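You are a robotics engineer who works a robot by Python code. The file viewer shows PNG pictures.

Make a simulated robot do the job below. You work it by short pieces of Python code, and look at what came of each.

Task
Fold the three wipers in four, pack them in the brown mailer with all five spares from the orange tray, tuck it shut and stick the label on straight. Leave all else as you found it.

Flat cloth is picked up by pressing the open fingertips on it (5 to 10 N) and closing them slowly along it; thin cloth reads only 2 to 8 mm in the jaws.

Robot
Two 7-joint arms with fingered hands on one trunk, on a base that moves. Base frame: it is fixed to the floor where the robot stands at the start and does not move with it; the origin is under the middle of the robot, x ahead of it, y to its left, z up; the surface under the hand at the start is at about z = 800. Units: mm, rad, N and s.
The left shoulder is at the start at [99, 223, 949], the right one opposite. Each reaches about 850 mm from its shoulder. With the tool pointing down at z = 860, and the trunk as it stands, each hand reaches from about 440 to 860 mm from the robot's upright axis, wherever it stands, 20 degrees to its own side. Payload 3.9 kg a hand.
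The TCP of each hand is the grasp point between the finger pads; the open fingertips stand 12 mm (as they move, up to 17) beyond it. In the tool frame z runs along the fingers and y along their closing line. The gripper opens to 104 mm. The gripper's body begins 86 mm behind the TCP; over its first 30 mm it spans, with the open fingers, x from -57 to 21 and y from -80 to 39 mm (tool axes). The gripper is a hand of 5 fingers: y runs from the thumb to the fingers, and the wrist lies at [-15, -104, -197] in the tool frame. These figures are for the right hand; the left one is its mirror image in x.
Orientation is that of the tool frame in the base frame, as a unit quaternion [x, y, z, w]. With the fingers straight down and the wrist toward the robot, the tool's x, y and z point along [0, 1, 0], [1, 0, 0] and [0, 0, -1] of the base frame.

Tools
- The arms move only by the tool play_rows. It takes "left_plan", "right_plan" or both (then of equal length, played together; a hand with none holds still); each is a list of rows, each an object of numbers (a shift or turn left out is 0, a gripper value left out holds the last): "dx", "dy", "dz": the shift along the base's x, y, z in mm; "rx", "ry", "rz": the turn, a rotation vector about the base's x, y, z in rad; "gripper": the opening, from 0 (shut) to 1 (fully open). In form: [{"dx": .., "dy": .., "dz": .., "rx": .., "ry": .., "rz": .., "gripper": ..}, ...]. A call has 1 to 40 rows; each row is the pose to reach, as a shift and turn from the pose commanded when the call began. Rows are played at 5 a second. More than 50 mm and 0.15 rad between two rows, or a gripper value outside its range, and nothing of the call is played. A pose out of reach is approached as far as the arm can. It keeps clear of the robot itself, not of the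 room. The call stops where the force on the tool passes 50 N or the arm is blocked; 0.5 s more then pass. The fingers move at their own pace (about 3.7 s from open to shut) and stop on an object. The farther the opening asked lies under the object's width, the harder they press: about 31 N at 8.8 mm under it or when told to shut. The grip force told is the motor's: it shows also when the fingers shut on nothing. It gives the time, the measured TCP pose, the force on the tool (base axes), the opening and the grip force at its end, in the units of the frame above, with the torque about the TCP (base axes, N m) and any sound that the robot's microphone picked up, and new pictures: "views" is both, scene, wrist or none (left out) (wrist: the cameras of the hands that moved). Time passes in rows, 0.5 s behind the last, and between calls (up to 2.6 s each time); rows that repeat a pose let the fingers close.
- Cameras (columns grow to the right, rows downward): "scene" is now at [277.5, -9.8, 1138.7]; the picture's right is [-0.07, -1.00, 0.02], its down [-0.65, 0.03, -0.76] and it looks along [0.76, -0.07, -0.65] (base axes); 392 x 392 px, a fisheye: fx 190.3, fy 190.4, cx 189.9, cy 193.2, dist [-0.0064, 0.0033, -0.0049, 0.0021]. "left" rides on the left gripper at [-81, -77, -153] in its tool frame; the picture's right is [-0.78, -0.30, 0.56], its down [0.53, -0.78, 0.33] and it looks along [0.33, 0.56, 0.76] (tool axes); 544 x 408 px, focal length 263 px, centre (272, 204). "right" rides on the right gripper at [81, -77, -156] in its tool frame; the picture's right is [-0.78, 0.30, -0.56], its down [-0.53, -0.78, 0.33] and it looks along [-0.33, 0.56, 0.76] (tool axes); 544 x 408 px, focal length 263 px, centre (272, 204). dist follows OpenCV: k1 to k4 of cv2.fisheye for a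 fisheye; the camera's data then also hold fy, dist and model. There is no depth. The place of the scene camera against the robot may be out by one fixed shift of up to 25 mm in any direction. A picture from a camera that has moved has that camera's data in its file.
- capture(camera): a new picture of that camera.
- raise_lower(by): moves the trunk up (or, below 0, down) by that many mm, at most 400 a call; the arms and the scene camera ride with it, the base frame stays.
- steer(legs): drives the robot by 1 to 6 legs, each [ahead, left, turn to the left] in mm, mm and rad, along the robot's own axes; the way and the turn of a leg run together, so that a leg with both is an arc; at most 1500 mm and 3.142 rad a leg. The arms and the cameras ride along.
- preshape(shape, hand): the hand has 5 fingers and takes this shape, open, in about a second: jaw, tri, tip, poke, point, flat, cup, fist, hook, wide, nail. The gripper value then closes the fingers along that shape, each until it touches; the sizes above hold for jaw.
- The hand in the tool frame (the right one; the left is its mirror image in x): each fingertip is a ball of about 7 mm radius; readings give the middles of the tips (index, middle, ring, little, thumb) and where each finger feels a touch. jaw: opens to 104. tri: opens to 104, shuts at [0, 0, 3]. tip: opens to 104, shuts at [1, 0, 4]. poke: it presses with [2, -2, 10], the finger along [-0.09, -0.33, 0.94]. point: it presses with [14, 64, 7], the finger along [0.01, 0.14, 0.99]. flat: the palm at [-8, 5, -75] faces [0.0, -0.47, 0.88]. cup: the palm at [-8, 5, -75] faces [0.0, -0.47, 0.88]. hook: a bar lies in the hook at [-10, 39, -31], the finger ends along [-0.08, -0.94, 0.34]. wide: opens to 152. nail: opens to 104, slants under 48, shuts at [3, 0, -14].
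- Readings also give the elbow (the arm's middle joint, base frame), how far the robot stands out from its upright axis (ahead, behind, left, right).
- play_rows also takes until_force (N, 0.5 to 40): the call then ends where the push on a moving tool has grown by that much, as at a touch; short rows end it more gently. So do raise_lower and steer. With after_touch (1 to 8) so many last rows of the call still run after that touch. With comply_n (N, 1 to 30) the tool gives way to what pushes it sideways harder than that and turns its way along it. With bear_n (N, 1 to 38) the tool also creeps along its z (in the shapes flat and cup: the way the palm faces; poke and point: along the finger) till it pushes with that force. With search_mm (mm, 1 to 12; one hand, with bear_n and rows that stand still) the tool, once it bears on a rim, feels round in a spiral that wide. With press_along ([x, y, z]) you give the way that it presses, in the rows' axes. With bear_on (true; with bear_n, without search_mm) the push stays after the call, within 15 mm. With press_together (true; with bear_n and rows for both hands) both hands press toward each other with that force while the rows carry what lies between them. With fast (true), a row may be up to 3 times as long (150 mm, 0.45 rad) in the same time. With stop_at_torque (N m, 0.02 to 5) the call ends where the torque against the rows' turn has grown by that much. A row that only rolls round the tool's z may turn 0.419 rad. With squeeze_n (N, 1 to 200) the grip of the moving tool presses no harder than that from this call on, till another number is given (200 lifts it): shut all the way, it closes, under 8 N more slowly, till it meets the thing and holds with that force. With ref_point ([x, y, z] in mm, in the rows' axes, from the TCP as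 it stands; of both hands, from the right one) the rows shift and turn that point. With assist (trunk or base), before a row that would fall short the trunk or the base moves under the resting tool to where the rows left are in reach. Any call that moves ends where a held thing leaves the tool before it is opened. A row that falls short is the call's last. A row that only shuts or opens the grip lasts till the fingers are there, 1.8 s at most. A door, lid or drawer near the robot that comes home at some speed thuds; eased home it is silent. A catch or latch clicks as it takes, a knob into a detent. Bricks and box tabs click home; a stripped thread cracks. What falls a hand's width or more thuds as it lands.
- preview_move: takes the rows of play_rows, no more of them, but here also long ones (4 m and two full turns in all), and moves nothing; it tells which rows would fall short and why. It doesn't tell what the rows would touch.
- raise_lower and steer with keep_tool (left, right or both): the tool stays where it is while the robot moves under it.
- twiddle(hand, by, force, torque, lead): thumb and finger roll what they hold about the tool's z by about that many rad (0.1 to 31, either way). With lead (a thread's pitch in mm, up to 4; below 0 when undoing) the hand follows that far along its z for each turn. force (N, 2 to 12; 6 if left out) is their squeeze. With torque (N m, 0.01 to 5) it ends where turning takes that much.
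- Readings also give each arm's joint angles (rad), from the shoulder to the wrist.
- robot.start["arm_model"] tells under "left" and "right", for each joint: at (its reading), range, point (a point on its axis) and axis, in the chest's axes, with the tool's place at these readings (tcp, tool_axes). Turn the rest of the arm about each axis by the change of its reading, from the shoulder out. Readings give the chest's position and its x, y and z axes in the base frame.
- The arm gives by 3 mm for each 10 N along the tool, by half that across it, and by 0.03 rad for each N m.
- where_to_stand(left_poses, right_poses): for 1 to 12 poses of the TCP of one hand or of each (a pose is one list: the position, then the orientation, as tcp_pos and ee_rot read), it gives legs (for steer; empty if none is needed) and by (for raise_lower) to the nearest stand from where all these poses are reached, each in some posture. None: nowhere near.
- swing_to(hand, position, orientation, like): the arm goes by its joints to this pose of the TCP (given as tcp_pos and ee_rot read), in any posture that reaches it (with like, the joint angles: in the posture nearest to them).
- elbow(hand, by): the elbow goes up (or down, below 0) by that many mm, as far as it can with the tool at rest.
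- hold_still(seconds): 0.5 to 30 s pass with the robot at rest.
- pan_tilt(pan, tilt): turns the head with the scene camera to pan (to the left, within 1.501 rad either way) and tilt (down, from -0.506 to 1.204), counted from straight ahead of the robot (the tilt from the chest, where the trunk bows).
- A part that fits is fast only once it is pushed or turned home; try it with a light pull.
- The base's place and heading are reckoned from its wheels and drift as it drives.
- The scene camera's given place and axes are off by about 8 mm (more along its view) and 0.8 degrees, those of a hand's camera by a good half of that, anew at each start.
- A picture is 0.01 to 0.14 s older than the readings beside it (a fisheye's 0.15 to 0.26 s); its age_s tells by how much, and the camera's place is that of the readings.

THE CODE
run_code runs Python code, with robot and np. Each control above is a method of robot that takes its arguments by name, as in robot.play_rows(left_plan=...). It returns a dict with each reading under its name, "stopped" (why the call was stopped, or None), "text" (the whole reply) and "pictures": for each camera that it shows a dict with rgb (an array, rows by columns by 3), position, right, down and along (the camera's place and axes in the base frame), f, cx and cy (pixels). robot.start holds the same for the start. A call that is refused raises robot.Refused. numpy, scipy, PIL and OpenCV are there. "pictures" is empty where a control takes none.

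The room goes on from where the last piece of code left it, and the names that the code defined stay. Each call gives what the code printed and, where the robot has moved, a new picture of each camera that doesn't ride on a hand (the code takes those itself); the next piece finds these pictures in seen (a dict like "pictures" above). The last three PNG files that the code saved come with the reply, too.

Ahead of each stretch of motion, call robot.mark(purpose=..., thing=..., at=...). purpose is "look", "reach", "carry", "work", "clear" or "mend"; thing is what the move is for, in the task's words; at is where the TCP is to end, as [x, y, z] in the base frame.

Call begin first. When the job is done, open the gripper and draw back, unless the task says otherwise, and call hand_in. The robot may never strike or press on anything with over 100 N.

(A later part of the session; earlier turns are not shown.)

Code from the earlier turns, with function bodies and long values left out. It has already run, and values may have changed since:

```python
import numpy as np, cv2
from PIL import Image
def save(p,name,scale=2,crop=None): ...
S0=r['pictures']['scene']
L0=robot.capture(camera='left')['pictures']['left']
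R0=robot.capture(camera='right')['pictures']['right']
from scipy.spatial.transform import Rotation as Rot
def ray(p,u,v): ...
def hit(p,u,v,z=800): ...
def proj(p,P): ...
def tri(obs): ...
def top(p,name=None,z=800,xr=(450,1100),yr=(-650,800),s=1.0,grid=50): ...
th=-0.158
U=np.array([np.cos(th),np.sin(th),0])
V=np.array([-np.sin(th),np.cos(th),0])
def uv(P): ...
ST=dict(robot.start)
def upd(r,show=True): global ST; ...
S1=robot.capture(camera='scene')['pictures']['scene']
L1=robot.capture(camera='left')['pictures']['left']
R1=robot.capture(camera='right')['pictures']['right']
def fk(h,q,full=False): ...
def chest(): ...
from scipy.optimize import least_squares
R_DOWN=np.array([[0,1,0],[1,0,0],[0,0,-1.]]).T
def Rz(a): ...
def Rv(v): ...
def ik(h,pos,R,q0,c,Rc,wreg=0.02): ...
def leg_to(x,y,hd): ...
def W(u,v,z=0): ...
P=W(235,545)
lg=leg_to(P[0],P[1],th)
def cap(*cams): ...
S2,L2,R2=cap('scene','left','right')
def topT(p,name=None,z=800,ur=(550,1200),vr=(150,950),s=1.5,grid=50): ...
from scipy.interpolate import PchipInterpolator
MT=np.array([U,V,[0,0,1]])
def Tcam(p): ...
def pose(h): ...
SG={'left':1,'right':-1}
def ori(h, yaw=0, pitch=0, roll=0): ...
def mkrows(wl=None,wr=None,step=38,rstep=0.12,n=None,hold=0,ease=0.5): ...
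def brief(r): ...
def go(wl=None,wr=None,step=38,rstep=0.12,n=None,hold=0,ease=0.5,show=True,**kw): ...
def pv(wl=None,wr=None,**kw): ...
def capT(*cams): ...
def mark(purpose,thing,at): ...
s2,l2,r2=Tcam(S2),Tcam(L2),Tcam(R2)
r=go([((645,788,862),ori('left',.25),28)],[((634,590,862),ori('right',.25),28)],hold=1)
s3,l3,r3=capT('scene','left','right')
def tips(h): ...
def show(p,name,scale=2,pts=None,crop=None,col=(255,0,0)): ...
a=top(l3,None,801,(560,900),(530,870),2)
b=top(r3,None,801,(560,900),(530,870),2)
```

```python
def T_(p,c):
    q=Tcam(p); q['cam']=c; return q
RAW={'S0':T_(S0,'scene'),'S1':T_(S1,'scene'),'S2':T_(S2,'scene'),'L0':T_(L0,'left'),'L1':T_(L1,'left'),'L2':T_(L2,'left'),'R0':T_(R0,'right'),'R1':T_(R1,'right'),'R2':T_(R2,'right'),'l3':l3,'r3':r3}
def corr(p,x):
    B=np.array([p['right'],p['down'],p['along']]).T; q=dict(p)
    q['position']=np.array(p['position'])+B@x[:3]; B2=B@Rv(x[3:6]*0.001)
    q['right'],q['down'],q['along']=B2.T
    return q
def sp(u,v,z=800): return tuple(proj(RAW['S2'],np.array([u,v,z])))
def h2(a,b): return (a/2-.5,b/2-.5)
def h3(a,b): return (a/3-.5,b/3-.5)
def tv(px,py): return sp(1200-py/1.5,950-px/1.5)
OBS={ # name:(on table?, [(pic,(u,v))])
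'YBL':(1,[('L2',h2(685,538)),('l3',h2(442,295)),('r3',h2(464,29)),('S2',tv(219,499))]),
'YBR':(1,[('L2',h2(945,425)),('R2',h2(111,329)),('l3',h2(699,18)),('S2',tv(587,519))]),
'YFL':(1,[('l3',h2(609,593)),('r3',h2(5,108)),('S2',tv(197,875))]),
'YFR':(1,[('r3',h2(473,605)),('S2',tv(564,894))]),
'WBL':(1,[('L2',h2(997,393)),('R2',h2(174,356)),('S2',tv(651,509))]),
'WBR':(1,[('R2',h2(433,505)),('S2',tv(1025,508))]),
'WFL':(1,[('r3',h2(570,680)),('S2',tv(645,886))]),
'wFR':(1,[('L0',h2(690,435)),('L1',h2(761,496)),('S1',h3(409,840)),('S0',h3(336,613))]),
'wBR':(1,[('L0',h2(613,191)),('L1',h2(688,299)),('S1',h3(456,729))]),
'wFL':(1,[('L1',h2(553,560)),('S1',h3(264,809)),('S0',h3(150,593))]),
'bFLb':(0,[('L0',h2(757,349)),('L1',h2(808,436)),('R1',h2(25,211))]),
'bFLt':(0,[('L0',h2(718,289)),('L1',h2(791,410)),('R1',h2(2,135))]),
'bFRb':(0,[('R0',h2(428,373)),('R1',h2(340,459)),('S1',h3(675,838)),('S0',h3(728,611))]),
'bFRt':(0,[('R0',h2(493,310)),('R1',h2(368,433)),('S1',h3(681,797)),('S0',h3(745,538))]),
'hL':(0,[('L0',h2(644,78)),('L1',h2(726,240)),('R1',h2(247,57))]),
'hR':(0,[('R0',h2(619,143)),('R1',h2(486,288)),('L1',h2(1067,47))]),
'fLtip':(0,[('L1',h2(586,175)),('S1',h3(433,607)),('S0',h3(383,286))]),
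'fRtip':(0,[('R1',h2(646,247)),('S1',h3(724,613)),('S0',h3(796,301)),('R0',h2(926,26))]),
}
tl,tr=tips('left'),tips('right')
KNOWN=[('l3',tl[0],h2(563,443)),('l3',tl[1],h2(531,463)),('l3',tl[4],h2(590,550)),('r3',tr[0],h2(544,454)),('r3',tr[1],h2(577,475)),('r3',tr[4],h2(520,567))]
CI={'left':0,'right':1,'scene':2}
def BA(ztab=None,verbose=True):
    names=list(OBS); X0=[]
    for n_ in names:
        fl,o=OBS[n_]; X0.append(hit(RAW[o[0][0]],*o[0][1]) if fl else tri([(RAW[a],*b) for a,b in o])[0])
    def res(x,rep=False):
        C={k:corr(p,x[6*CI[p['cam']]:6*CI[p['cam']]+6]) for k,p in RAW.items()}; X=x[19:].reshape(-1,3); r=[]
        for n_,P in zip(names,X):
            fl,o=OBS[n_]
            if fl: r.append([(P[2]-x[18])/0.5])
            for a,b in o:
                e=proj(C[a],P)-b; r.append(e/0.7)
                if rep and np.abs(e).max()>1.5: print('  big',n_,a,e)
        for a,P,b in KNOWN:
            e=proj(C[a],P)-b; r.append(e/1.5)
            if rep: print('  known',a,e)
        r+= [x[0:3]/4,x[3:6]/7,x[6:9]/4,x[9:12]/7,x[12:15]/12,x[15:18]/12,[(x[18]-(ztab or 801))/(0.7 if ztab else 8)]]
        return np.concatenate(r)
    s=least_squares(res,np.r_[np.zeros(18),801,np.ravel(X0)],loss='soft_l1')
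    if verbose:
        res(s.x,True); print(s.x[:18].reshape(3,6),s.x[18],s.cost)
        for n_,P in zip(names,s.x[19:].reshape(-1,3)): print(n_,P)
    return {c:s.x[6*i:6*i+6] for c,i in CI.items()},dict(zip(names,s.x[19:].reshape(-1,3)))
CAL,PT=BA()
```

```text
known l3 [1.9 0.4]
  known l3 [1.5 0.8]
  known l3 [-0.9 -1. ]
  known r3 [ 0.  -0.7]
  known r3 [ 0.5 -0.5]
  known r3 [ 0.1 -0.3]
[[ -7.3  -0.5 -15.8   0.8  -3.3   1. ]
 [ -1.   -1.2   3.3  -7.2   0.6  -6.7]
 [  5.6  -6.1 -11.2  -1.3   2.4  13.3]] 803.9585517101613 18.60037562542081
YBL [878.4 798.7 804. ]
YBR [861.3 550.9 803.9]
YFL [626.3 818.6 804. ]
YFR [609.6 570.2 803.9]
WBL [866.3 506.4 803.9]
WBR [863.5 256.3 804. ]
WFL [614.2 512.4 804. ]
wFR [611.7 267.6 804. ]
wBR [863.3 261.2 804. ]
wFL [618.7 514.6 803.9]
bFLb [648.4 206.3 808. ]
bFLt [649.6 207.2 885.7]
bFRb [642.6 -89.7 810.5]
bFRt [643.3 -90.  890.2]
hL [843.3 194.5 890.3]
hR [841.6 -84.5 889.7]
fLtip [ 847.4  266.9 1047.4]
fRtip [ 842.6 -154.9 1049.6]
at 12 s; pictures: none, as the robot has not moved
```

```python
def corr(p,x):
    B=np.array([p['right'],p['down'],p['along']]).T; q=dict(p)
    q['position']=np.array(p['position'])+B@x[:3]; B2=B@Rv(x[3:6]*0.001)
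    q['right'],q['down'],q['along']=B2.T
    q['f']=p['f']*(1+x[6]/100); q['cx']=p['cx']+x[7]; q['cy']=p['cy']+x[8]
    if 'fy' in p: q['fy']=p['fy']*(1+x[6]/100)
    return q
NP=9
def BA(ztab=None,verbose=True,sf=2.0,sc=2.0,sa=8):
    names=list(OBS); X0=[]
    for n_ in names:
        fl,o=OBS[n_]; X0.append(hit(RAW[o[0][0]],*o[0][1]) if fl else tri([(RAW[a],*b) for a,b in o])[0])
    n0=3*NP
    def res(x,rep=False):
        C={k:corr(p,x[NP*CI[p['cam']]:NP*CI[p['cam']]+NP]) for k,p in RAW.items()}; X=x[n0+1:].reshape(-1,3); r=[]
        for n_,P in zip(names,X):
            fl,o=OBS[n_]
            if fl: r.append([(P[2]-x[n0])/0.5])
            for a,b in o:
                e=proj(C[a],P)-b; r.append(e/0.6)
                if rep and np.abs(e).max()>1.2: print('  big',n_,a,e)
        for a,P,b in KNOWN:
            e=proj(C[a],P)-b; r.append(e/1.2)
            if rep: print('  known',a,e)
        sg=np.array([[4,4,sa,7,7,7,sf,sc,sc]]*2+[[12,12,14,12,12,12,sf,sc,sc]]).ravel()
        r+= [x[:n0]/sg,[(x[n0]-(ztab or 801))/(0.7 if ztab else 8)]]
        return np.concatenate(r)
    s=least_squares(res,np.r_[np.zeros(n0),801,np.ravel(X0)],loss='soft_l1')
    if verbose:
        res(s.x,True); print(s.x[:n0].reshape(3,NP),s.x[n0],s.cost)
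        print({n_:np.round(P,1).tolist() for n_,P in zip(names,s.x[n0+1:].reshape(-1,3))})
    return {c:s.x[NP*i:NP*i+NP] for c,i in CI.items()},dict(zip(names,s.x[n0+1:].reshape(-1,3)))
CAL,PT=BA(sf=0.01,sc=0.01)
CAL,PT=BA()
```

```text
known l3 [2.  0.4]
  known l3 [1.6 0.8]
  known l3 [-0.9 -1.1]
  known r3 [-0.  -0.6]
  known r3 [ 0.4 -0.4]
  known r3 [ 0.1 -0.2]
[[ -7.3  -0.7 -16.3   0.5  -3.5   1.1  -0.    0.    0. ]
 [ -1.   -1.3   3.   -7.4   0.6  -6.9  -0.    0.    0. ]
 [  5.4  -6.3 -11.4  -1.4   2.5  13.4   0.   -0.   -0. ]] 804.3323668907756 20.453605053640956
{'YBL': [878.1, 798.6, 804.4], 'YBR': [861.1, 550.9, 804.2], 'YFL': [626.2, 818.5, 804.4], 'YFR': [609.5, 570.3, 804.3], 'WBL': [866.1, 506.4, 804.3], 'WBR': [863.3, 256.4, 804.3], 'WFL': [614.1, 512.6, 804.4], 'wFR': [611.5, 267.5, 804.4], 'wBR': [863.1, 261.1, 804.3], 'wFL': [618.5, 514.5, 804.3], 'bFLb': [648.1, 206.1, 808.4], 'bFLt': [649.3, 207.1, 886.2], 'bFRb': [642.5, -89.6, 810.7], 'bFRt': [643.2, -89.9, 890.5], 'hL': [843.0, 194.4, 890.7], 'hR': [841.2, -84.4, 890.1], 'fLtip': [847.3, 266.8, 1047.6], 'fRtip': [842.5, -154.8, 1049.8]}
  known l3 [1.7 0.2]
  known l3 [1.1 0.7]
  known l3 [-1.2 -0.3]
  known r3 [-0.1 -0.5]
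  known r3 [ 0.3 -0.4]
  known r3 [ 0.1 -0.1]
[[ -5.4   0.4  -7.9   2.   -6.4   1.4  -2.5   1.3   0.4]
 [ -1.3  -1.6   4.3  -8.5   3.2  -6.2  -0.8   0.2   0.2]
 [  5.5  -6.6 -13.3  -1.5   1.   14.    0.1  -0.2   0.1]] 805.012126721445 17.405007203493543
{'YBL': [878.6, 799.1, 805.2], 'YBR': [861.1, 551.3, 804.8], 'YFL': [626.4, 818.0, 805.1], 'YFR': [609.2, 570.6, 805.0], 'WBL': [866.1, 506.7, 805.0], 'WBR': [862.8, 256.4, 805.0], 'WFL': [613.7, 512.8, 805.0], 'wFR': [611.4, 268.0, 805.1], 'wBR': [865.5, 261.3, 805.0], 'wFL': [618.5, 516.9, 805.0], 'bFLb': [648.4, 206.6, 808.6], 'bFLt': [649.8, 207.8, 885.6], 'bFRb': [641.9, -89.4, 812.0], 'bFRt': [642.8, -89.8, 891.5], 'hL': [843.5, 194.6, 891.8], 'hR': [841.4, -84.3, 891.1], 'fLtip': [848.8, 267.2, 1048.6], 'fRtip': [842.9, -155.0, 1050.8]}
at 12 s; pictures: none, as the robot has not moved
```

```python
CAL,PT=BA(sf=0.01,sc=0.01,verbose=False)
def capC(*cams):
    o=[]
    for c in cams:
        raw=T_(robot.capture(camera=c)['pictures'][c],c); q=corr(raw,CAL[c]); q['raw']=raw; o.append(q)
    return o if len(o)>1 else o[0]
def still(hands,n,g=None,**kw):
    row={} if g is None else {'gripper':g/104}
    row=dict(dx=0.,**row)
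    sh=kw.pop('show',True)
    return upd(robot.play_rows(**{h+'_plan':[dict(row) for _ in range(n)] for h in hands},**kw),sh)
LR=('left','right')
go([((652.6,796,820),ori('left',.28))],[((638.3,589.3,820),ori('right',.15))],step=15)
r=still(LR,6,bear_n=7)
print(r['text'])
l4,r4=capC('left','right'); show(l4,'l.png',4,tips('left'),(180,140,400,340)); show(r4,'r.png',4,tips('right'),(150,140,370,340))
```

```text
t=13.4 stopped=None
 L uvz[652.6 795.7 819.5] z^[-0.0, 0.0, -1.0] y^[0.96, -0.28, -0.0] F[ 0.1  0.6 -0.1] w=27.9 g=0.0
 R uvz[638.4 588.6 819.5] z^[-0.0, -0.01, -1.0] y^[0.99, 0.15, -0.0] F[-0.2 -0.   0.1] w=28.1 g=0.0
  > left joints allow a turn about the tool's z of: [3.665, -1.222]
  > right joints allow a turn about the tool's z of: [5.061, -1.222]
t=15.2 stopped=None
 L uvz[652.1 795.  812.3] z^[0.0, 0.0, -1.0] y^[0.96, -0.28, 0.0] F[-0.5  0.2  7.6] w=28.7 g=0.0
 R uvz[638.  588.7 812.8] z^[0.0, -0.0, -1.0] y^[0.99, 0.15, 0.0] F[-0.2 -1.5  8.3] w=29.4 g=0.1
  > left_mean force: [-0.08, 0.43, 4.35]
  > left_touch: [-, -, -, -, [-4.0, -24.8, 12.1]]
  > right_mean force: [-0.12, -0.58, 4.49]
  > left joints allow a turn about the tool's z of: [3.665, -1.222]
  > right joints allow a turn about the tool's z of: [5.585, -1.222]
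t: 15.2
left_tcp_pos: [769.1, 682.5, 812.3]
left_ee_rot: [0.844, 0.536, 0.001, 0.0]
left_ft_force: [-0.5, 0.3, 7.6]
left_mean force: [-0.08, 0.43, 4.35]
left_ft_torque: [0.03, 0.17, -0.02]
left_grip_width: 28.7
left_gripper_force: 0.0
left_shape: jaw
left_fingertips: [[-6.3, 21.1, 4.5], [10.8, 21.0, 3.9], [26.2, 21.6, 0.1], [43.3, 24.2, -12.6], [0.1, -22.2, 2.8]]
left_touch: [-, -, -, -, [-4.0, -24.8, 12.1]]
left_joint angles: [0.581, 1.119, -0.937, 2.094, 0.654, -0.963, 0.721]
left_elbow: [508.0, 985.0, 1046.0]
right_tcp_pos: [722.7, 481.0, 812.8]
right_ee_rot: [0.71, 0.705, -0.001, 0.002]
right_ft_force: [-0.4, -1.5, 8.3]
right_mean force: [-0.12, -0.58, 4.49]
right_ft_torque: [0.03, 0.09, -0.01]
right_grip_width: 29.4
right_gripper_force: 0.1
right_shape: jaw
right_fingertips: [[5.7, 21.0, 4.2], [-10.8, 21.0, 3.5], [-27.5, 22.1, -0.2], [-42.5, 23.4, -11.4], [0.0, -22.1, 2.7]]
right_joint angles: [1.166, 0.253, -1.658, 1.881, -2.688, 1.497, -1.59]
right_elbow: [580.0, 167.0, 1035.0]
left joints allow a turn about the tool's z of: [3.665, -1.222]
right joints allow a turn about the tool's z of: [5.585, -1.222]
trunk travel left (down, up): [-290.0, 101.0]
robot x, y, heading: [315.6, 494.6, -0.154]
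stands out: [480.0, 370.0, 590.0, 340.0]
chest position: [298.0, 501.9, 1175.2]
chest axes: [[0.9872, -0.1549, -0.038], [0.155, 0.9879, -0.0009], [0.0376, -0.005, 0.9993]]
head pan, tilt: [0.0, 0.948]
at 15 s; pictures: scene, l.png, r.png
```

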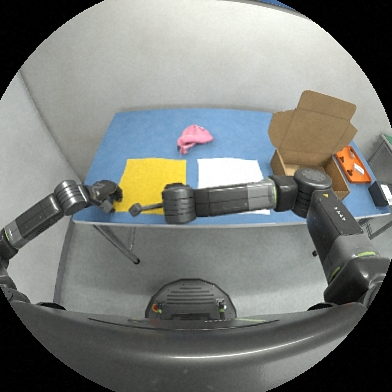

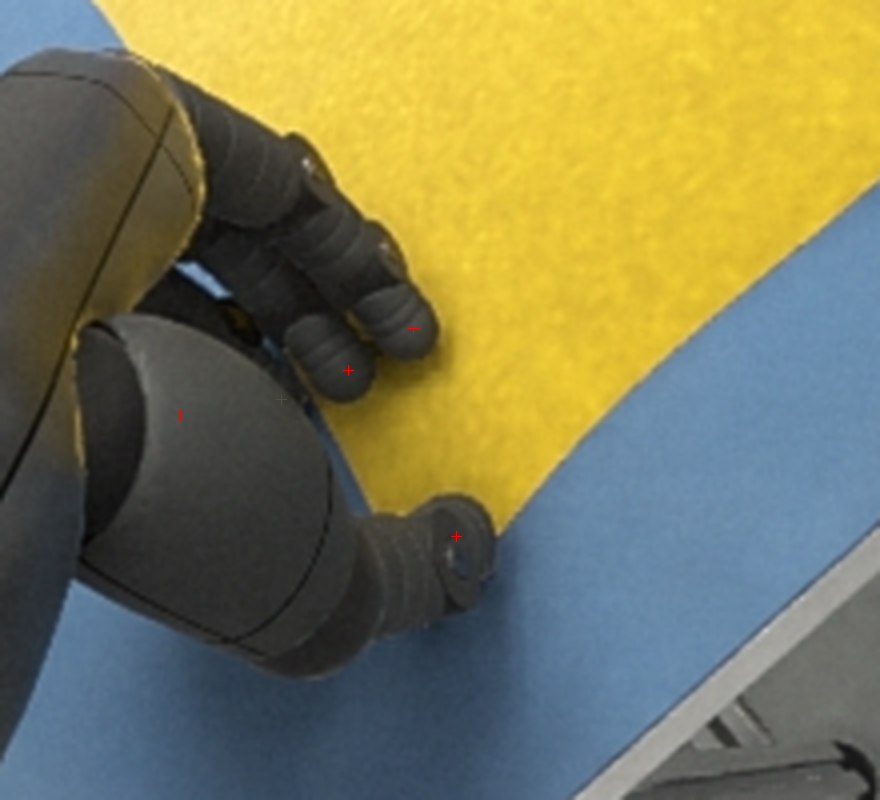

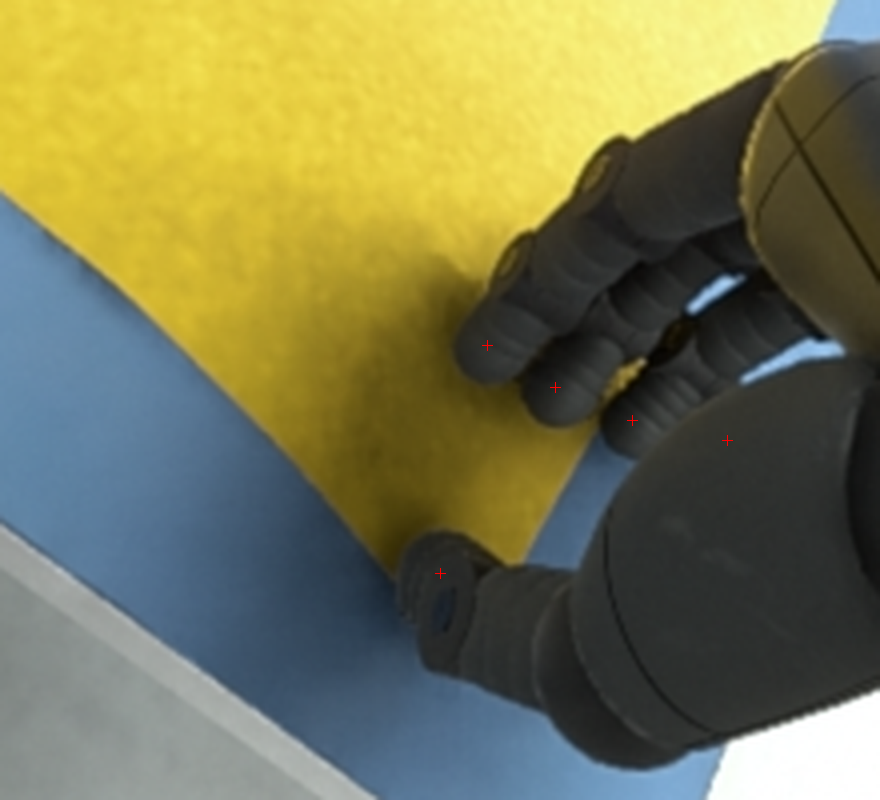

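```python
mark('work','yellow wiper',(652,795,812))
r=still(LR,3,g=0,bear_n=7)
print(ST['left_fingertips'],ST['right_fingertips'])
l4,r4=capC('left','right'); show(l4,'l.png',4,None,(180,140,400,340)); show(r4,'r.png',4,None,(150,140,370,340))
```

```text
t=17.5 stopped=stopped in row 1 (left hand): the held thing left the tool; the commanded pose is now the measured one
 L uvz[654.5 794.8 811.8] z^[0.01, -0.0, -1.0] y^[0.96, -0.28, 0.01] F[0.1 0.4 0. ] w=0.0 g=31.4
 R uvz[640.  589.1 813.6] z^[0.01, -0.0, -1.0] y^[0.99, 0.15, 0.01] F[-0.1 -0.1  0.3] w=0.0 g=31.4
  > left joints allow a turn about the tool's z of: [3.665, -1.222]
  > right joints allow a turn about the tool's z of: [5.585, -1.222]
  > stopped in row 1 (left hand): the held thing left the tool; the commanded pose is now the measured one
[[-7.0, 1.3, 3.5], [11.2, -3.4, 1.6], [26.0, -0.3, -0.3], [41.8, 2.2, -11.8], [0.2, -2.1, -0.6]] [[7.1, 7.3, 3.4], [-11.6, 1.5, 4.3], [-27.8, -1.2, 1.1], [-41.7, 0.6, -11.6], [-0.3, 5.8, 0.6]]
at 18 s; pictures: scene, l.png, r.png
```

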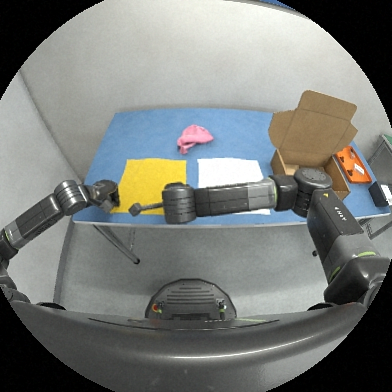

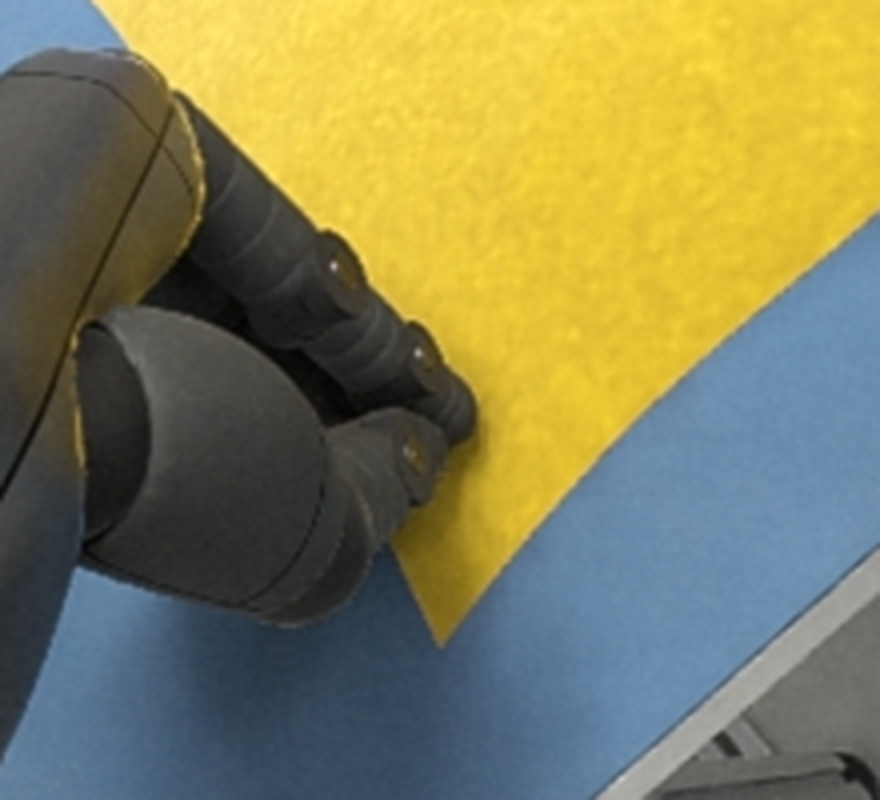

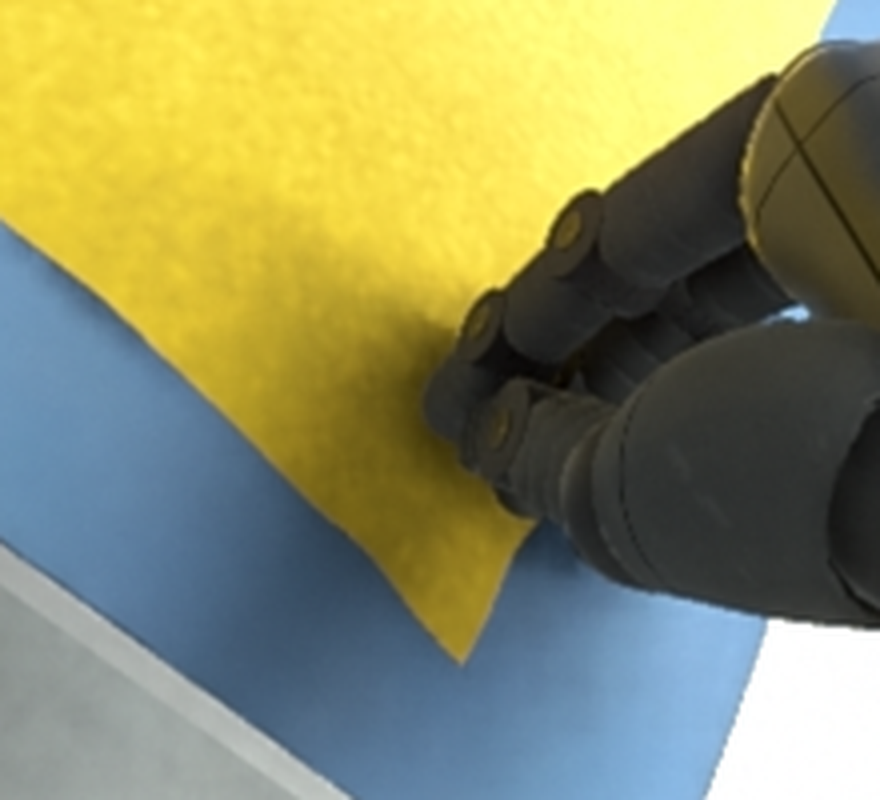

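```python
ZC=802.5
def hc(p,X,Y,scale,crop=(0,0),z=None): return hit(p,crop[0]+X/scale-.5,crop[1]+Y/scale-.5,z or ZC)
print(hc(l4,441,648,4,(180,140)),hc(r4,462,663,4,(150,140)))
a=top(l4,None,ZC,(560,900),(530,870),2); b=top(r4,None,ZC,(560,900),(530,870),2); Image.fromarray(np.hstack([a,b])).save('a.png')
show(l4,'l.png',2); show(r4,'r.png',2)
```

```text
[622.8 818.3 802.5] [611.3 570.3 802.5]
at 18 s; pictures: a.png, l.png, r.png
```

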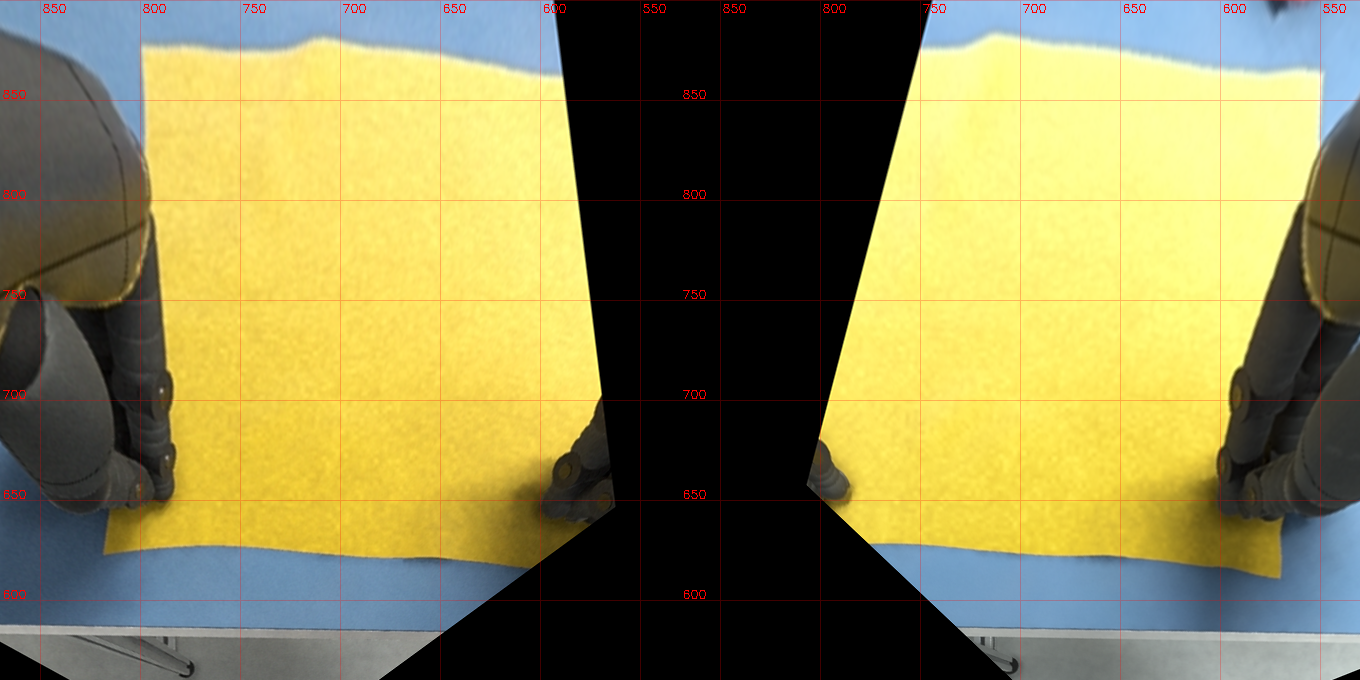

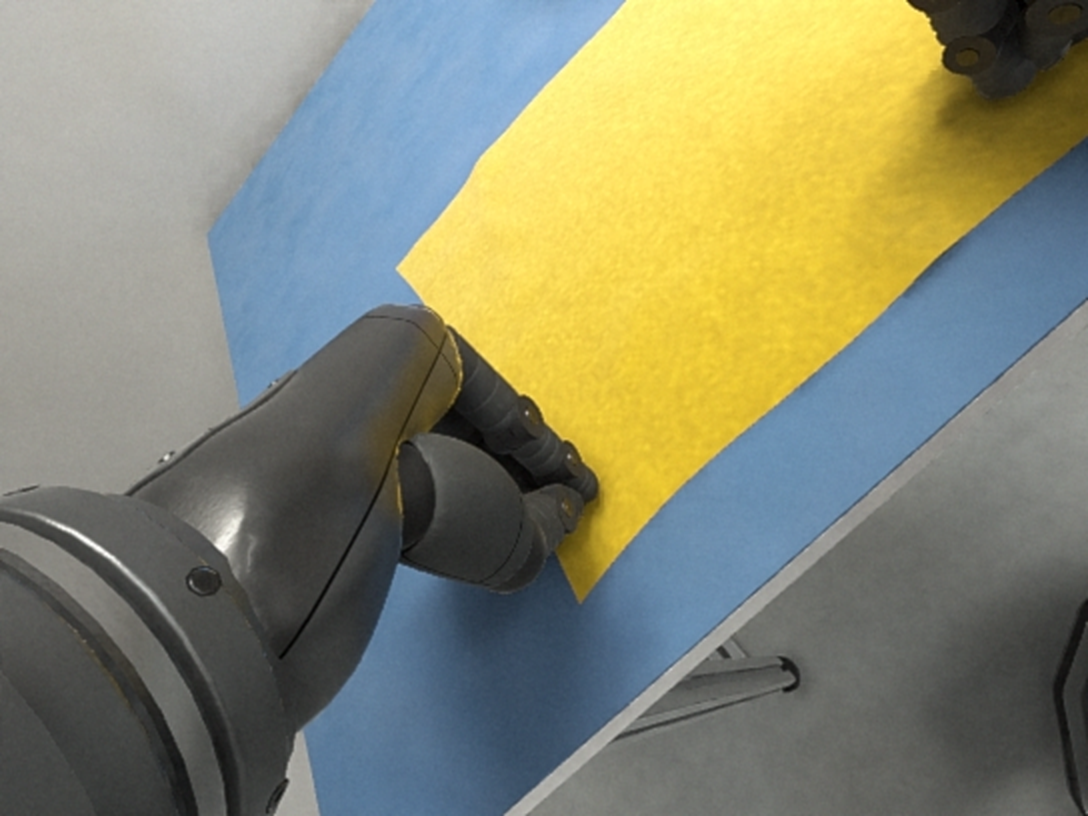

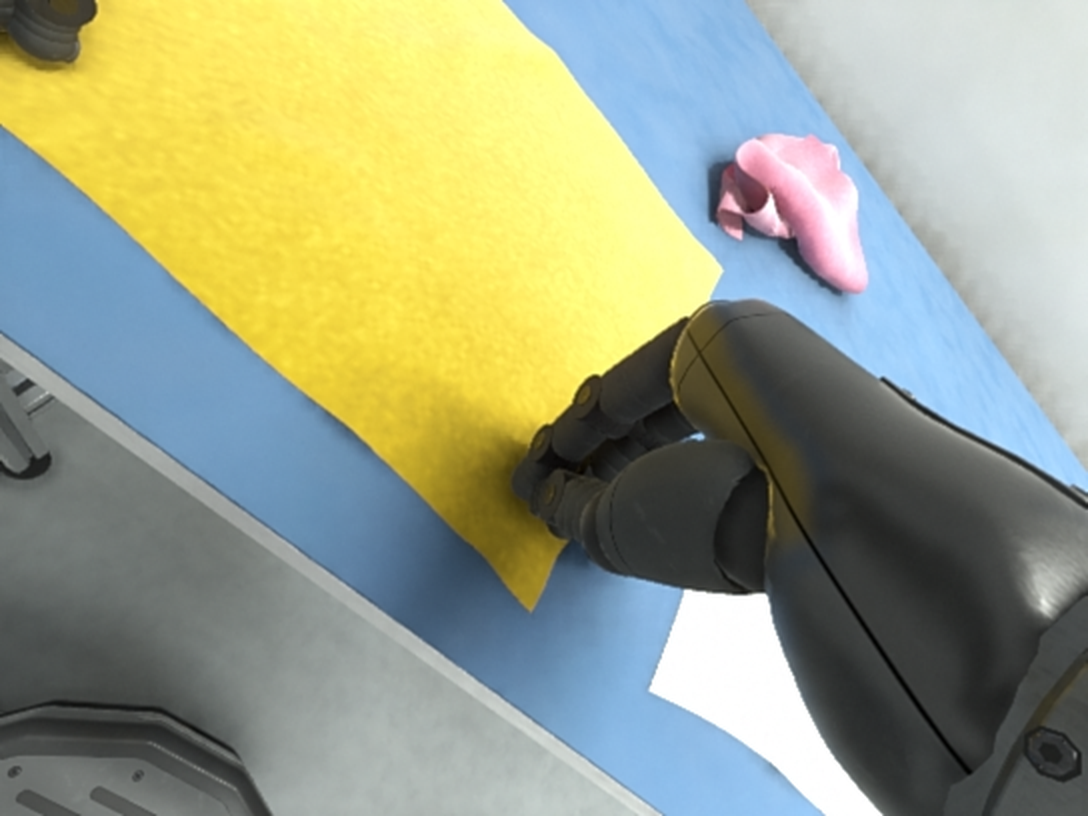

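```python
mark('mend','yellow wiper',(668,789,813))
go([((657,794,822),ori('left',.28),48),((668.5,789.5,820),ori('left',.28),48)],[((643,590,822),ori('right',.15),48),((658,594.5,820),ori('right',.15),48)],n=6,hold=3,show=False)
r=still(LR,7,bear_n=9)
print(ST['left_fingertips'],ST['right_fingertips'])
mark('work','yellow wiper',(668,789,813))
def gr(hands,ws,**kw):
    sh=kw.pop('show',True)
    return upd(robot.play_rows(**{h+'_plan':[{'dx':0.,'gripper':w/104} for w in ws] for h in hands},**kw),sh)
r=gr(LR,[44,40,36,32,32,32],bear_n=9)
print(ST['left_fingertips'],ST['right_fingertips'])
l4,r4=capC('left','right'); show(l4,'l.png',4,None,(180,140,400,340)); show(r4,'r.png',4,None,(150,140,370,340))
```

```text
t=21.8 stopped=None
 L uvz[668.5 789.2 812.2] z^[0.01, -0.0, -1.0] y^[0.96, -0.28, 0.01] F[-0.1 -0.3  8.5] w=48.6 g=0.1
 R uvz[657.6 594.5 813.1] z^[0.0, 0.0, -1.0] y^[0.99, 0.15, 0.0] F[-0.1 -2.3 11. ] w=47.8 g=0.0
  > left_mean force: [-0.24, 0.51, 6.03]
  > left_touch: [-, -, -, -, [-3.5, -35.7, 11.9]]
  > right_mean force: [-0.34, -1.31, 6.71]
  > left joints allow a turn about the tool's z of: [3.491, -2.269]
  > right joints allow a turn about the tool's z of: [5.585, -1.047]
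[[-5.3, 31.7, 4.0], [11.1, 31.5, 3.8], [27.9, 30.9, 0.4], [42.8, 34.3, -11.6], [0.2, -31.6, 2.9]] [[6.4, 31.0, 3.5], [-10.8, 31.0, 4.3], [-28.5, 32.1, -0.1], [-42.2, 33.0, -11.9], [0.1, -32.6, 3.3]]
t=23.0 stopped=stopped in row 2 (left hand): the held thing left the tool; the commanded pose is now the measured one
 L uvz[672.  788.4 812.3] z^[0.01, -0.01, -1.0] y^[0.96, -0.28, 0.01] F[ 1.3 -0.5  3.2] w=37.6 g=0.0
 R uvz[660.6 596.  812.2] z^[0.01, 0.01, -1.0] y^[0.99, 0.15, 0.01] F[0.2 0.3 1.2] w=27.9 g=7.0
  > left_mean force: [2.02, -1.35, 6.74]
  > right_mean force: [2.39, -0.24, 5.22]
  > left joints allow a turn about the tool's z of: [3.491, -2.269]
  > right joints allow a turn about the tool's z of: [5.585, -1.047]
  > stopped in row 2 (left hand): the held thing left the tool; the commanded pose is now the measured one
[[-6.2, 27.9, 4.1], [11.0, 27.5, 3.9], [26.9, 26.7, -0.3], [42.6, 29.2, -11.6], [-0.1, -25.2, 3.4]] [[6.5, 19.3, 2.3], [-10.4, 20.7, 2.5], [-27.8, 18.8, 0.5], [-41.6, 21.6, -11.4], [0.8, -13.7, 1.1]]
at 23 s; pictures: scene, l.png, r.png
```

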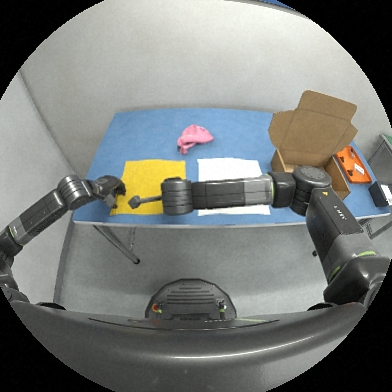

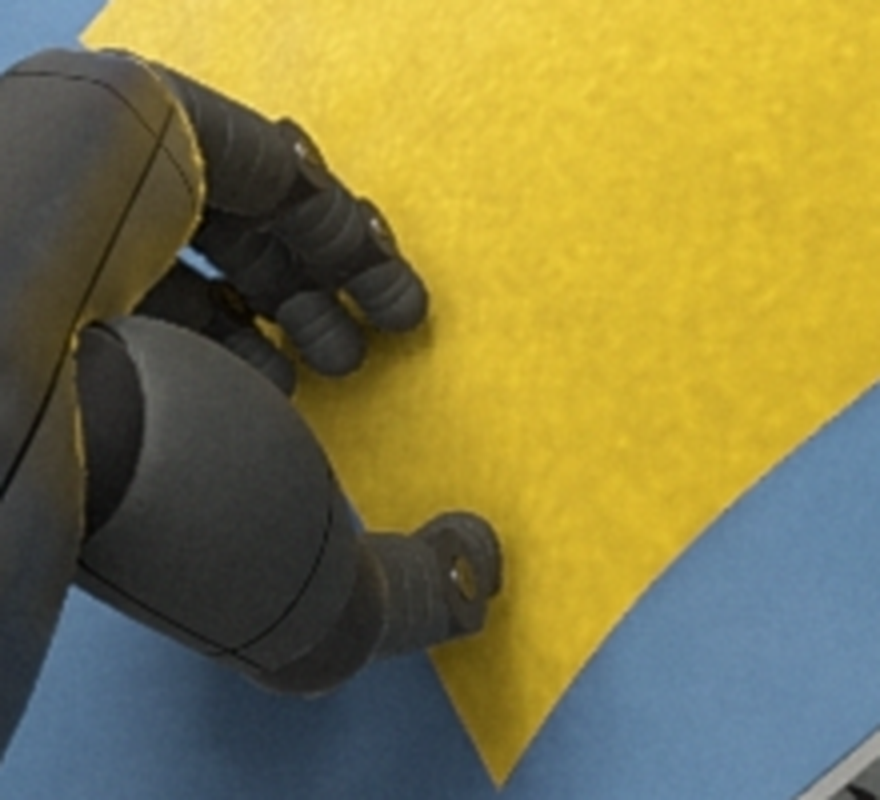

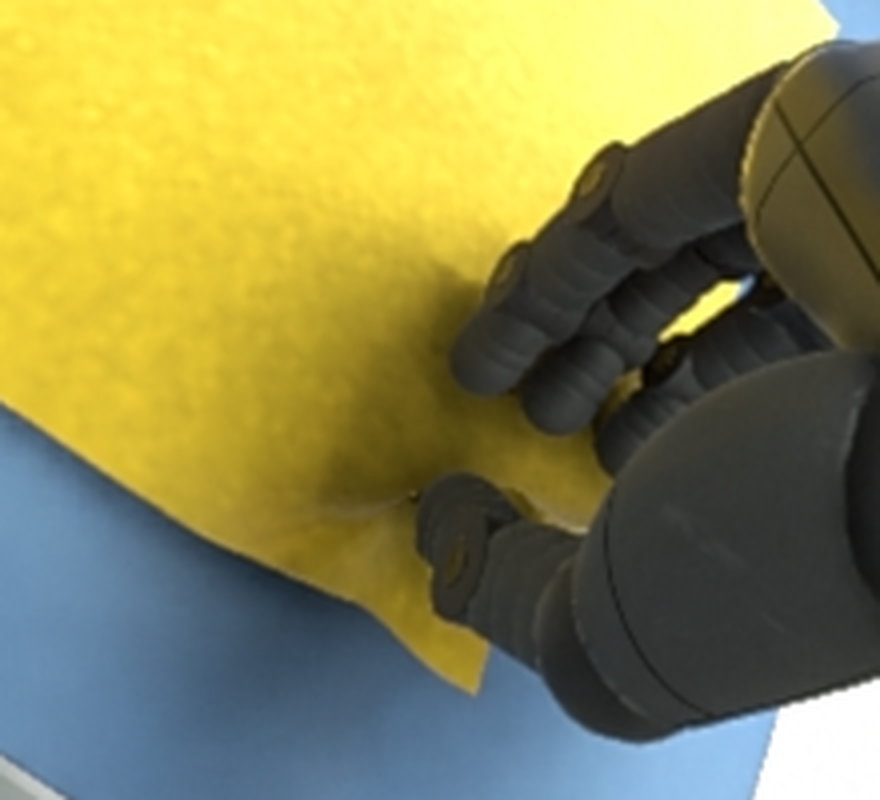

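```python
print(hc(l4,499,790,4,(180,140)),hc(r4,476,695,4,(150,140)))
def cop(h):
    p,R=pose(h); F=R.T@MT@np.array(ST[h+'_ft_force']); T=R.T@MT@np.array(ST[h+'_ft_torque'])
    return F,np.round(T,3).tolist()
print(cop('left'),cop('right')); print(tips('left'),tips('right'))
print(r['text'])
a=top(l4,None,ZC,(590,720),(740,860),5,10); b=top(r4,None,ZC,(590,720),(540,660),5,10); Image.fromarray(np.hstack([a,b])).save('a.png')
```

```text
[615.4 817.2 802.5] [628.7 572.7 802.5]
(array([-0.1,  1.4, -3.2]), [-0.003, -0.054, 0.019]) (array([ 0.3,  0.3, -1.2]), [-0.02, 0.04, -0.01])
[[697.2 774.6 808.6]
 [701.5 791.3 808.7]
 [705.1 806.8 812.9]
 [711.8 821.3 824.1]
 [647.8 795.2 808.5]] [[678.7 605.3 810.2]
 [682.6 588.8 809.9]
 [683.3 571.3 811.8]
 [688.  558.  823.6]
 [646.9 594.7 811. ]]
t: 23.0
left_tcp_pos: [787.7, 672.8, 812.3]
left_ee_rot: [0.844, 0.536, 0.002, 0.007]
left_ft_force: [1.2, -0.7, 3.2]
left_mean force: [2.02, -1.35, 6.74]
left_ft_torque: [-0.05, 0.02, -0.02]
left_grip_width: 37.6
left_gripper_force: 0.0
left_shape: jaw
left_fingertips: [[-6.2, 27.9, 4.1], [11.0, 27.5, 3.9], [26.9, 26.7, -0.3], [42.6, 29.2, -11.6], [-0.1, -25.2, 3.4]]
left_joint angles: [0.609, 1.066, -0.932, 2.044, 0.663, -0.97, 0.693]
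left_elbow: [518.0, 975.0, 1036.0]
right_tcp_pos: [746.1, 484.6, 812.2]
right_ee_rot: [0.71, 0.705, 0.006, 0.002]
right_ft_force: [0.3, 0.3, 1.2]
right_mean force: [2.39, -0.24, 5.22]
right_ft_torque: [0.04, -0.02, 0.01]
right_grip_width: 27.9
right_gripper_force: 7.0
right_shape: jaw
right_fingertips: [[6.5, 19.3, 2.3], [-10.4, 20.7, 2.5], [-27.8, 18.8, 0.5], [-41.6, 21.6, -11.4], [0.8, -13.7, 1.1]]
right_joint angles: [1.182, 0.239, -1.649, 1.812, -2.676, 1.44, -1.616]
right_elbow: [584.0, 171.0, 1039.0]
left joints allow a turn about the tool's z of: [3.491, -2.269]
right joints allow a turn about the tool's z of: [5.585, -1.047]
trunk travel left (down, up): [-290.0, 101.0]
robot x, y, heading: [315.6, 494.6, -0.154]
stands out: [500.0, 370.0, 580.0, 330.0]
chest position: [299.9, 502.3, 1175.2]
chest axes: [[0.9872, -0.1547, -0.0398], [0.1548, 0.9879, -0.0014], [0.0395, -0.0048, 0.9992]]
head pan, tilt: [0.0, 0.948]
stopped in row 2 (left hand): the held thing left the tool; the commanded pose is now the measured one
at 23 s; pictures: a.png
```

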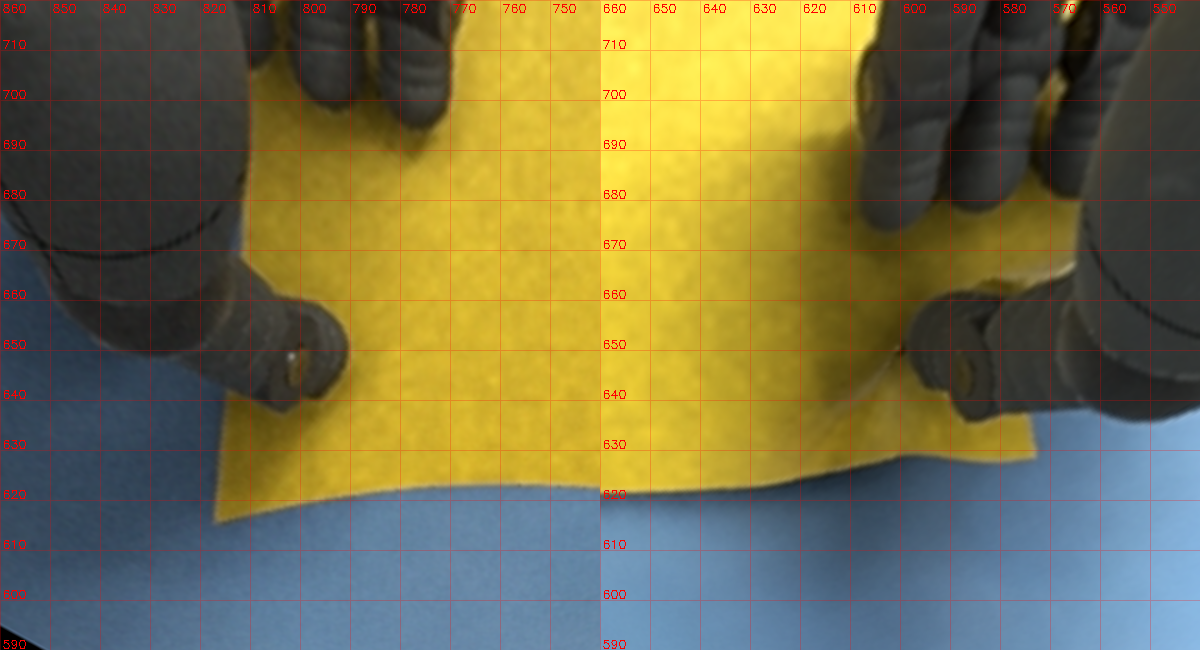

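```python
mark('mend','yellow wiper',(660,790,813))
go([((672,788.4,821),ori('left',.28,-0.02),None),((658,792,821),ori('left',.28,-0.04),44)],None,n=4,hold=1,show=False)
BIAS={h:(np.array(ST[h+'_ft_force']),np.array(ST[h+'_ft_torque'])) for h in LR}
def cop(h):
    p,R=pose(h); F=R.T@MT@(np.array(ST[h+'_ft_force'])-BIAS[h][0]); T=R.T@MT@(np.array(ST[h+'_ft_torque'])-BIAS[h][1])*1000
    if abs(F[2])<1: return 'no load'
    z=11.5
    return f"{h}: Ftool{F} cop x={(z*F[0]-T[1])/F[2]:.1f} y={(T[0]+z*F[1])/F[2]:.1f}"
BIAS['right']=(np.array([0,0,0.1]),np.array([0.0,0.0,0.0]))
print(BIAS)
l5=capC('left')
r=still(LR,7,bear_n=8)
print(cop('left'),cop('right')); print(ST['left_fingertips'],ST['right_fingertips'])
l4,r4=capC('left','right')
a=top(l4,None,ZC,(590,720),(740,860),5,10); b=top(r4,None,ZC,(590,720),(540,660),5,10); Image.fromarray(np.hstack([a,b])).save('a.png')
```

```text
{'left': (array([ 0. ,  0.1, -0.2]), array([-0., -0., -0.])), 'right': (array([0. , 0. , 0.1]), array([0., 0., 0.]))}
t=26.6 stopped=None
 L uvz[657.1 791.9 813.1] z^[-0.03, 0.01, -1.0] y^[0.96, -0.28, -0.03] F[-0.9  0.7  8.2] w=43.5 g=0.0
 R uvz[660.3 595.8 812.7] z^[0.01, 0.01, -1.0] y^[0.99, 0.15, 0.01] F[ 1.5 -0.6  9.4] w=20.6 g=0.5
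  > left_mean force: [-0.25, 0.2, 5.23]
  > right_mean force: [0.85, -0.22, 7.23]
  > right_touch: [-, -, -, -, [4.1, -17.1, 12.3]]
  > left joints allow a turn about the tool's z of: [3.491, -1.222]
  > right joints allow a turn about the tool's z of: [5.585, -1.047]
left: Ftool[ 0.3 -1.3 -8.4] cop x=-3.2 y=32.2 right: Ftool[-0.8  1.5 -9.3] cop x=-2.3 y=-7.2
[[-6.2, 27.9, 4.1], [11.4, 29.5, 3.9], [28.2, 28.6, -0.5], [42.8, 31.1, -11.6], [0.2, -30.4, 2.5]] [[5.1, 17.8, 2.9], [-11.2, 16.9, 4.5], [-27.7, 11.7, -0.1], [-43.8, 13.8, -12.5], [0.2, -13.6, 1.8]]
at 27 s; pictures: scene, a.png
```

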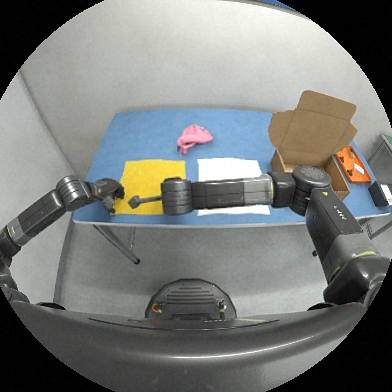

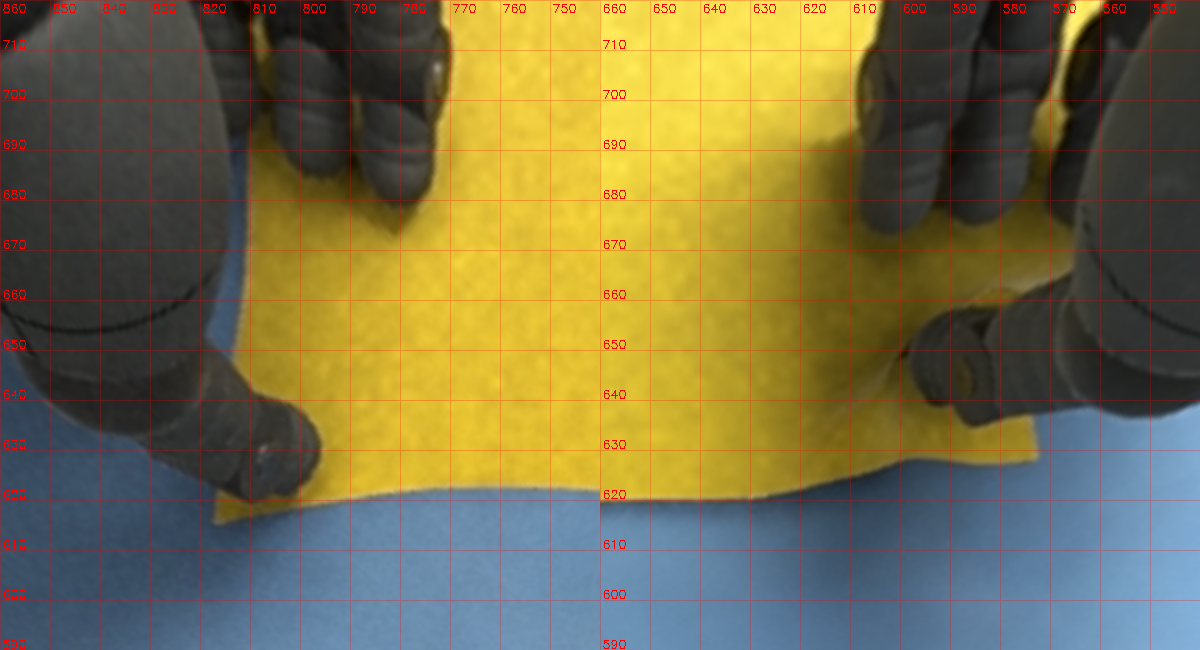

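```python
mark('work','yellow wiper',(657,792,812))
def rel(h,d=(0,0,0),rv=(0,0,0),g=None):
    a=MT.T@np.array(d,float); b=MT.T@np.array(rv,float)
    row=dict(dx=a[0],dy=a[1],dz=a[2],rx=b[0],ry=b[1],rz=b[2]); row={k:float(v) for k,v in row.items()}
    if g is not None: row['gripper']=g/104
    return row
def play(L=None,R=None,show=True,**kw):
    d={}
    if L: d['left_plan']=L
    if R: d['right_plan']=R
    return upd(robot.play_rows(**d,**kw),show)
xl=pose('left')[1][:,0]
rvl=0.016*np.cross(pose('left')[1][:,2],pose('left')[1][:,1])
Lp=[rel('left',(0,0,-0.3),rvl)]*2+[rel('left',(0,0,-0.3-0.1*i),rvl,0) for i in range(1,11)]
Rp=[rel('right')]*2+[rel('right',(0,0,-0.1*i),(0,0,0),0) for i in range(1,11)]
r=play(Lp,Rp,squeeze_n=15)
print(cop('left'),cop('right')); print(ST['left_fingertips'],ST['right_fingertips'])
l4,r4=capC('left','right'); show(l4,'l.png',4,None,(180,140,400,340)); show(r4,'r.png',4,None,(150,140,370,340))
```

```text
t=29.9 stopped=stopped in row 3 (right hand): the held thing left the tool; the commanded pose is now the measured one
 L uvz[659.3 791.2 812.9] z^[-0.01, 0.0, -1.0] y^[0.96, -0.28, -0.01] F[0.7 0.  1.6] w=0.0 g=0.2
 R uvz[660.7 596.  813. ] z^[0.01, 0.01, -1.0] y^[0.99, 0.15, 0.01] F[-0.8 -0.   1.4] w=0.0 g=15.2
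  > left joints allow a turn about the tool's z of: [3.491, -1.222]
  > right joints allow a turn about the tool's z of: [5.585, -1.047]
  > stopped in row 3 (right hand): the held thing left the tool; the commanded pose is now the measured one
left: Ftool[ 0.1  0.7 -1.8] cop x=5.8 y=35.3 right: Ftool[ 0.1 -0.8 -1.3] cop x=-8.7 y=-0.7
[[-5.3, 22.1, 4.2], [11.0, 7.2, 3.8], [28.2, 5.7, -0.2], [42.7, 6.3, -12.2], [-0.1, -0.5, 3.5]] [[5.7, 11.1, 4.1], [-10.8, 5.6, 4.6], [-27.9, 1.9, 0.3], [-41.8, 3.4, -12.0], [0.4, -1.1, 2.9]]
at 30 s; pictures: scene, l.png, r.png
```

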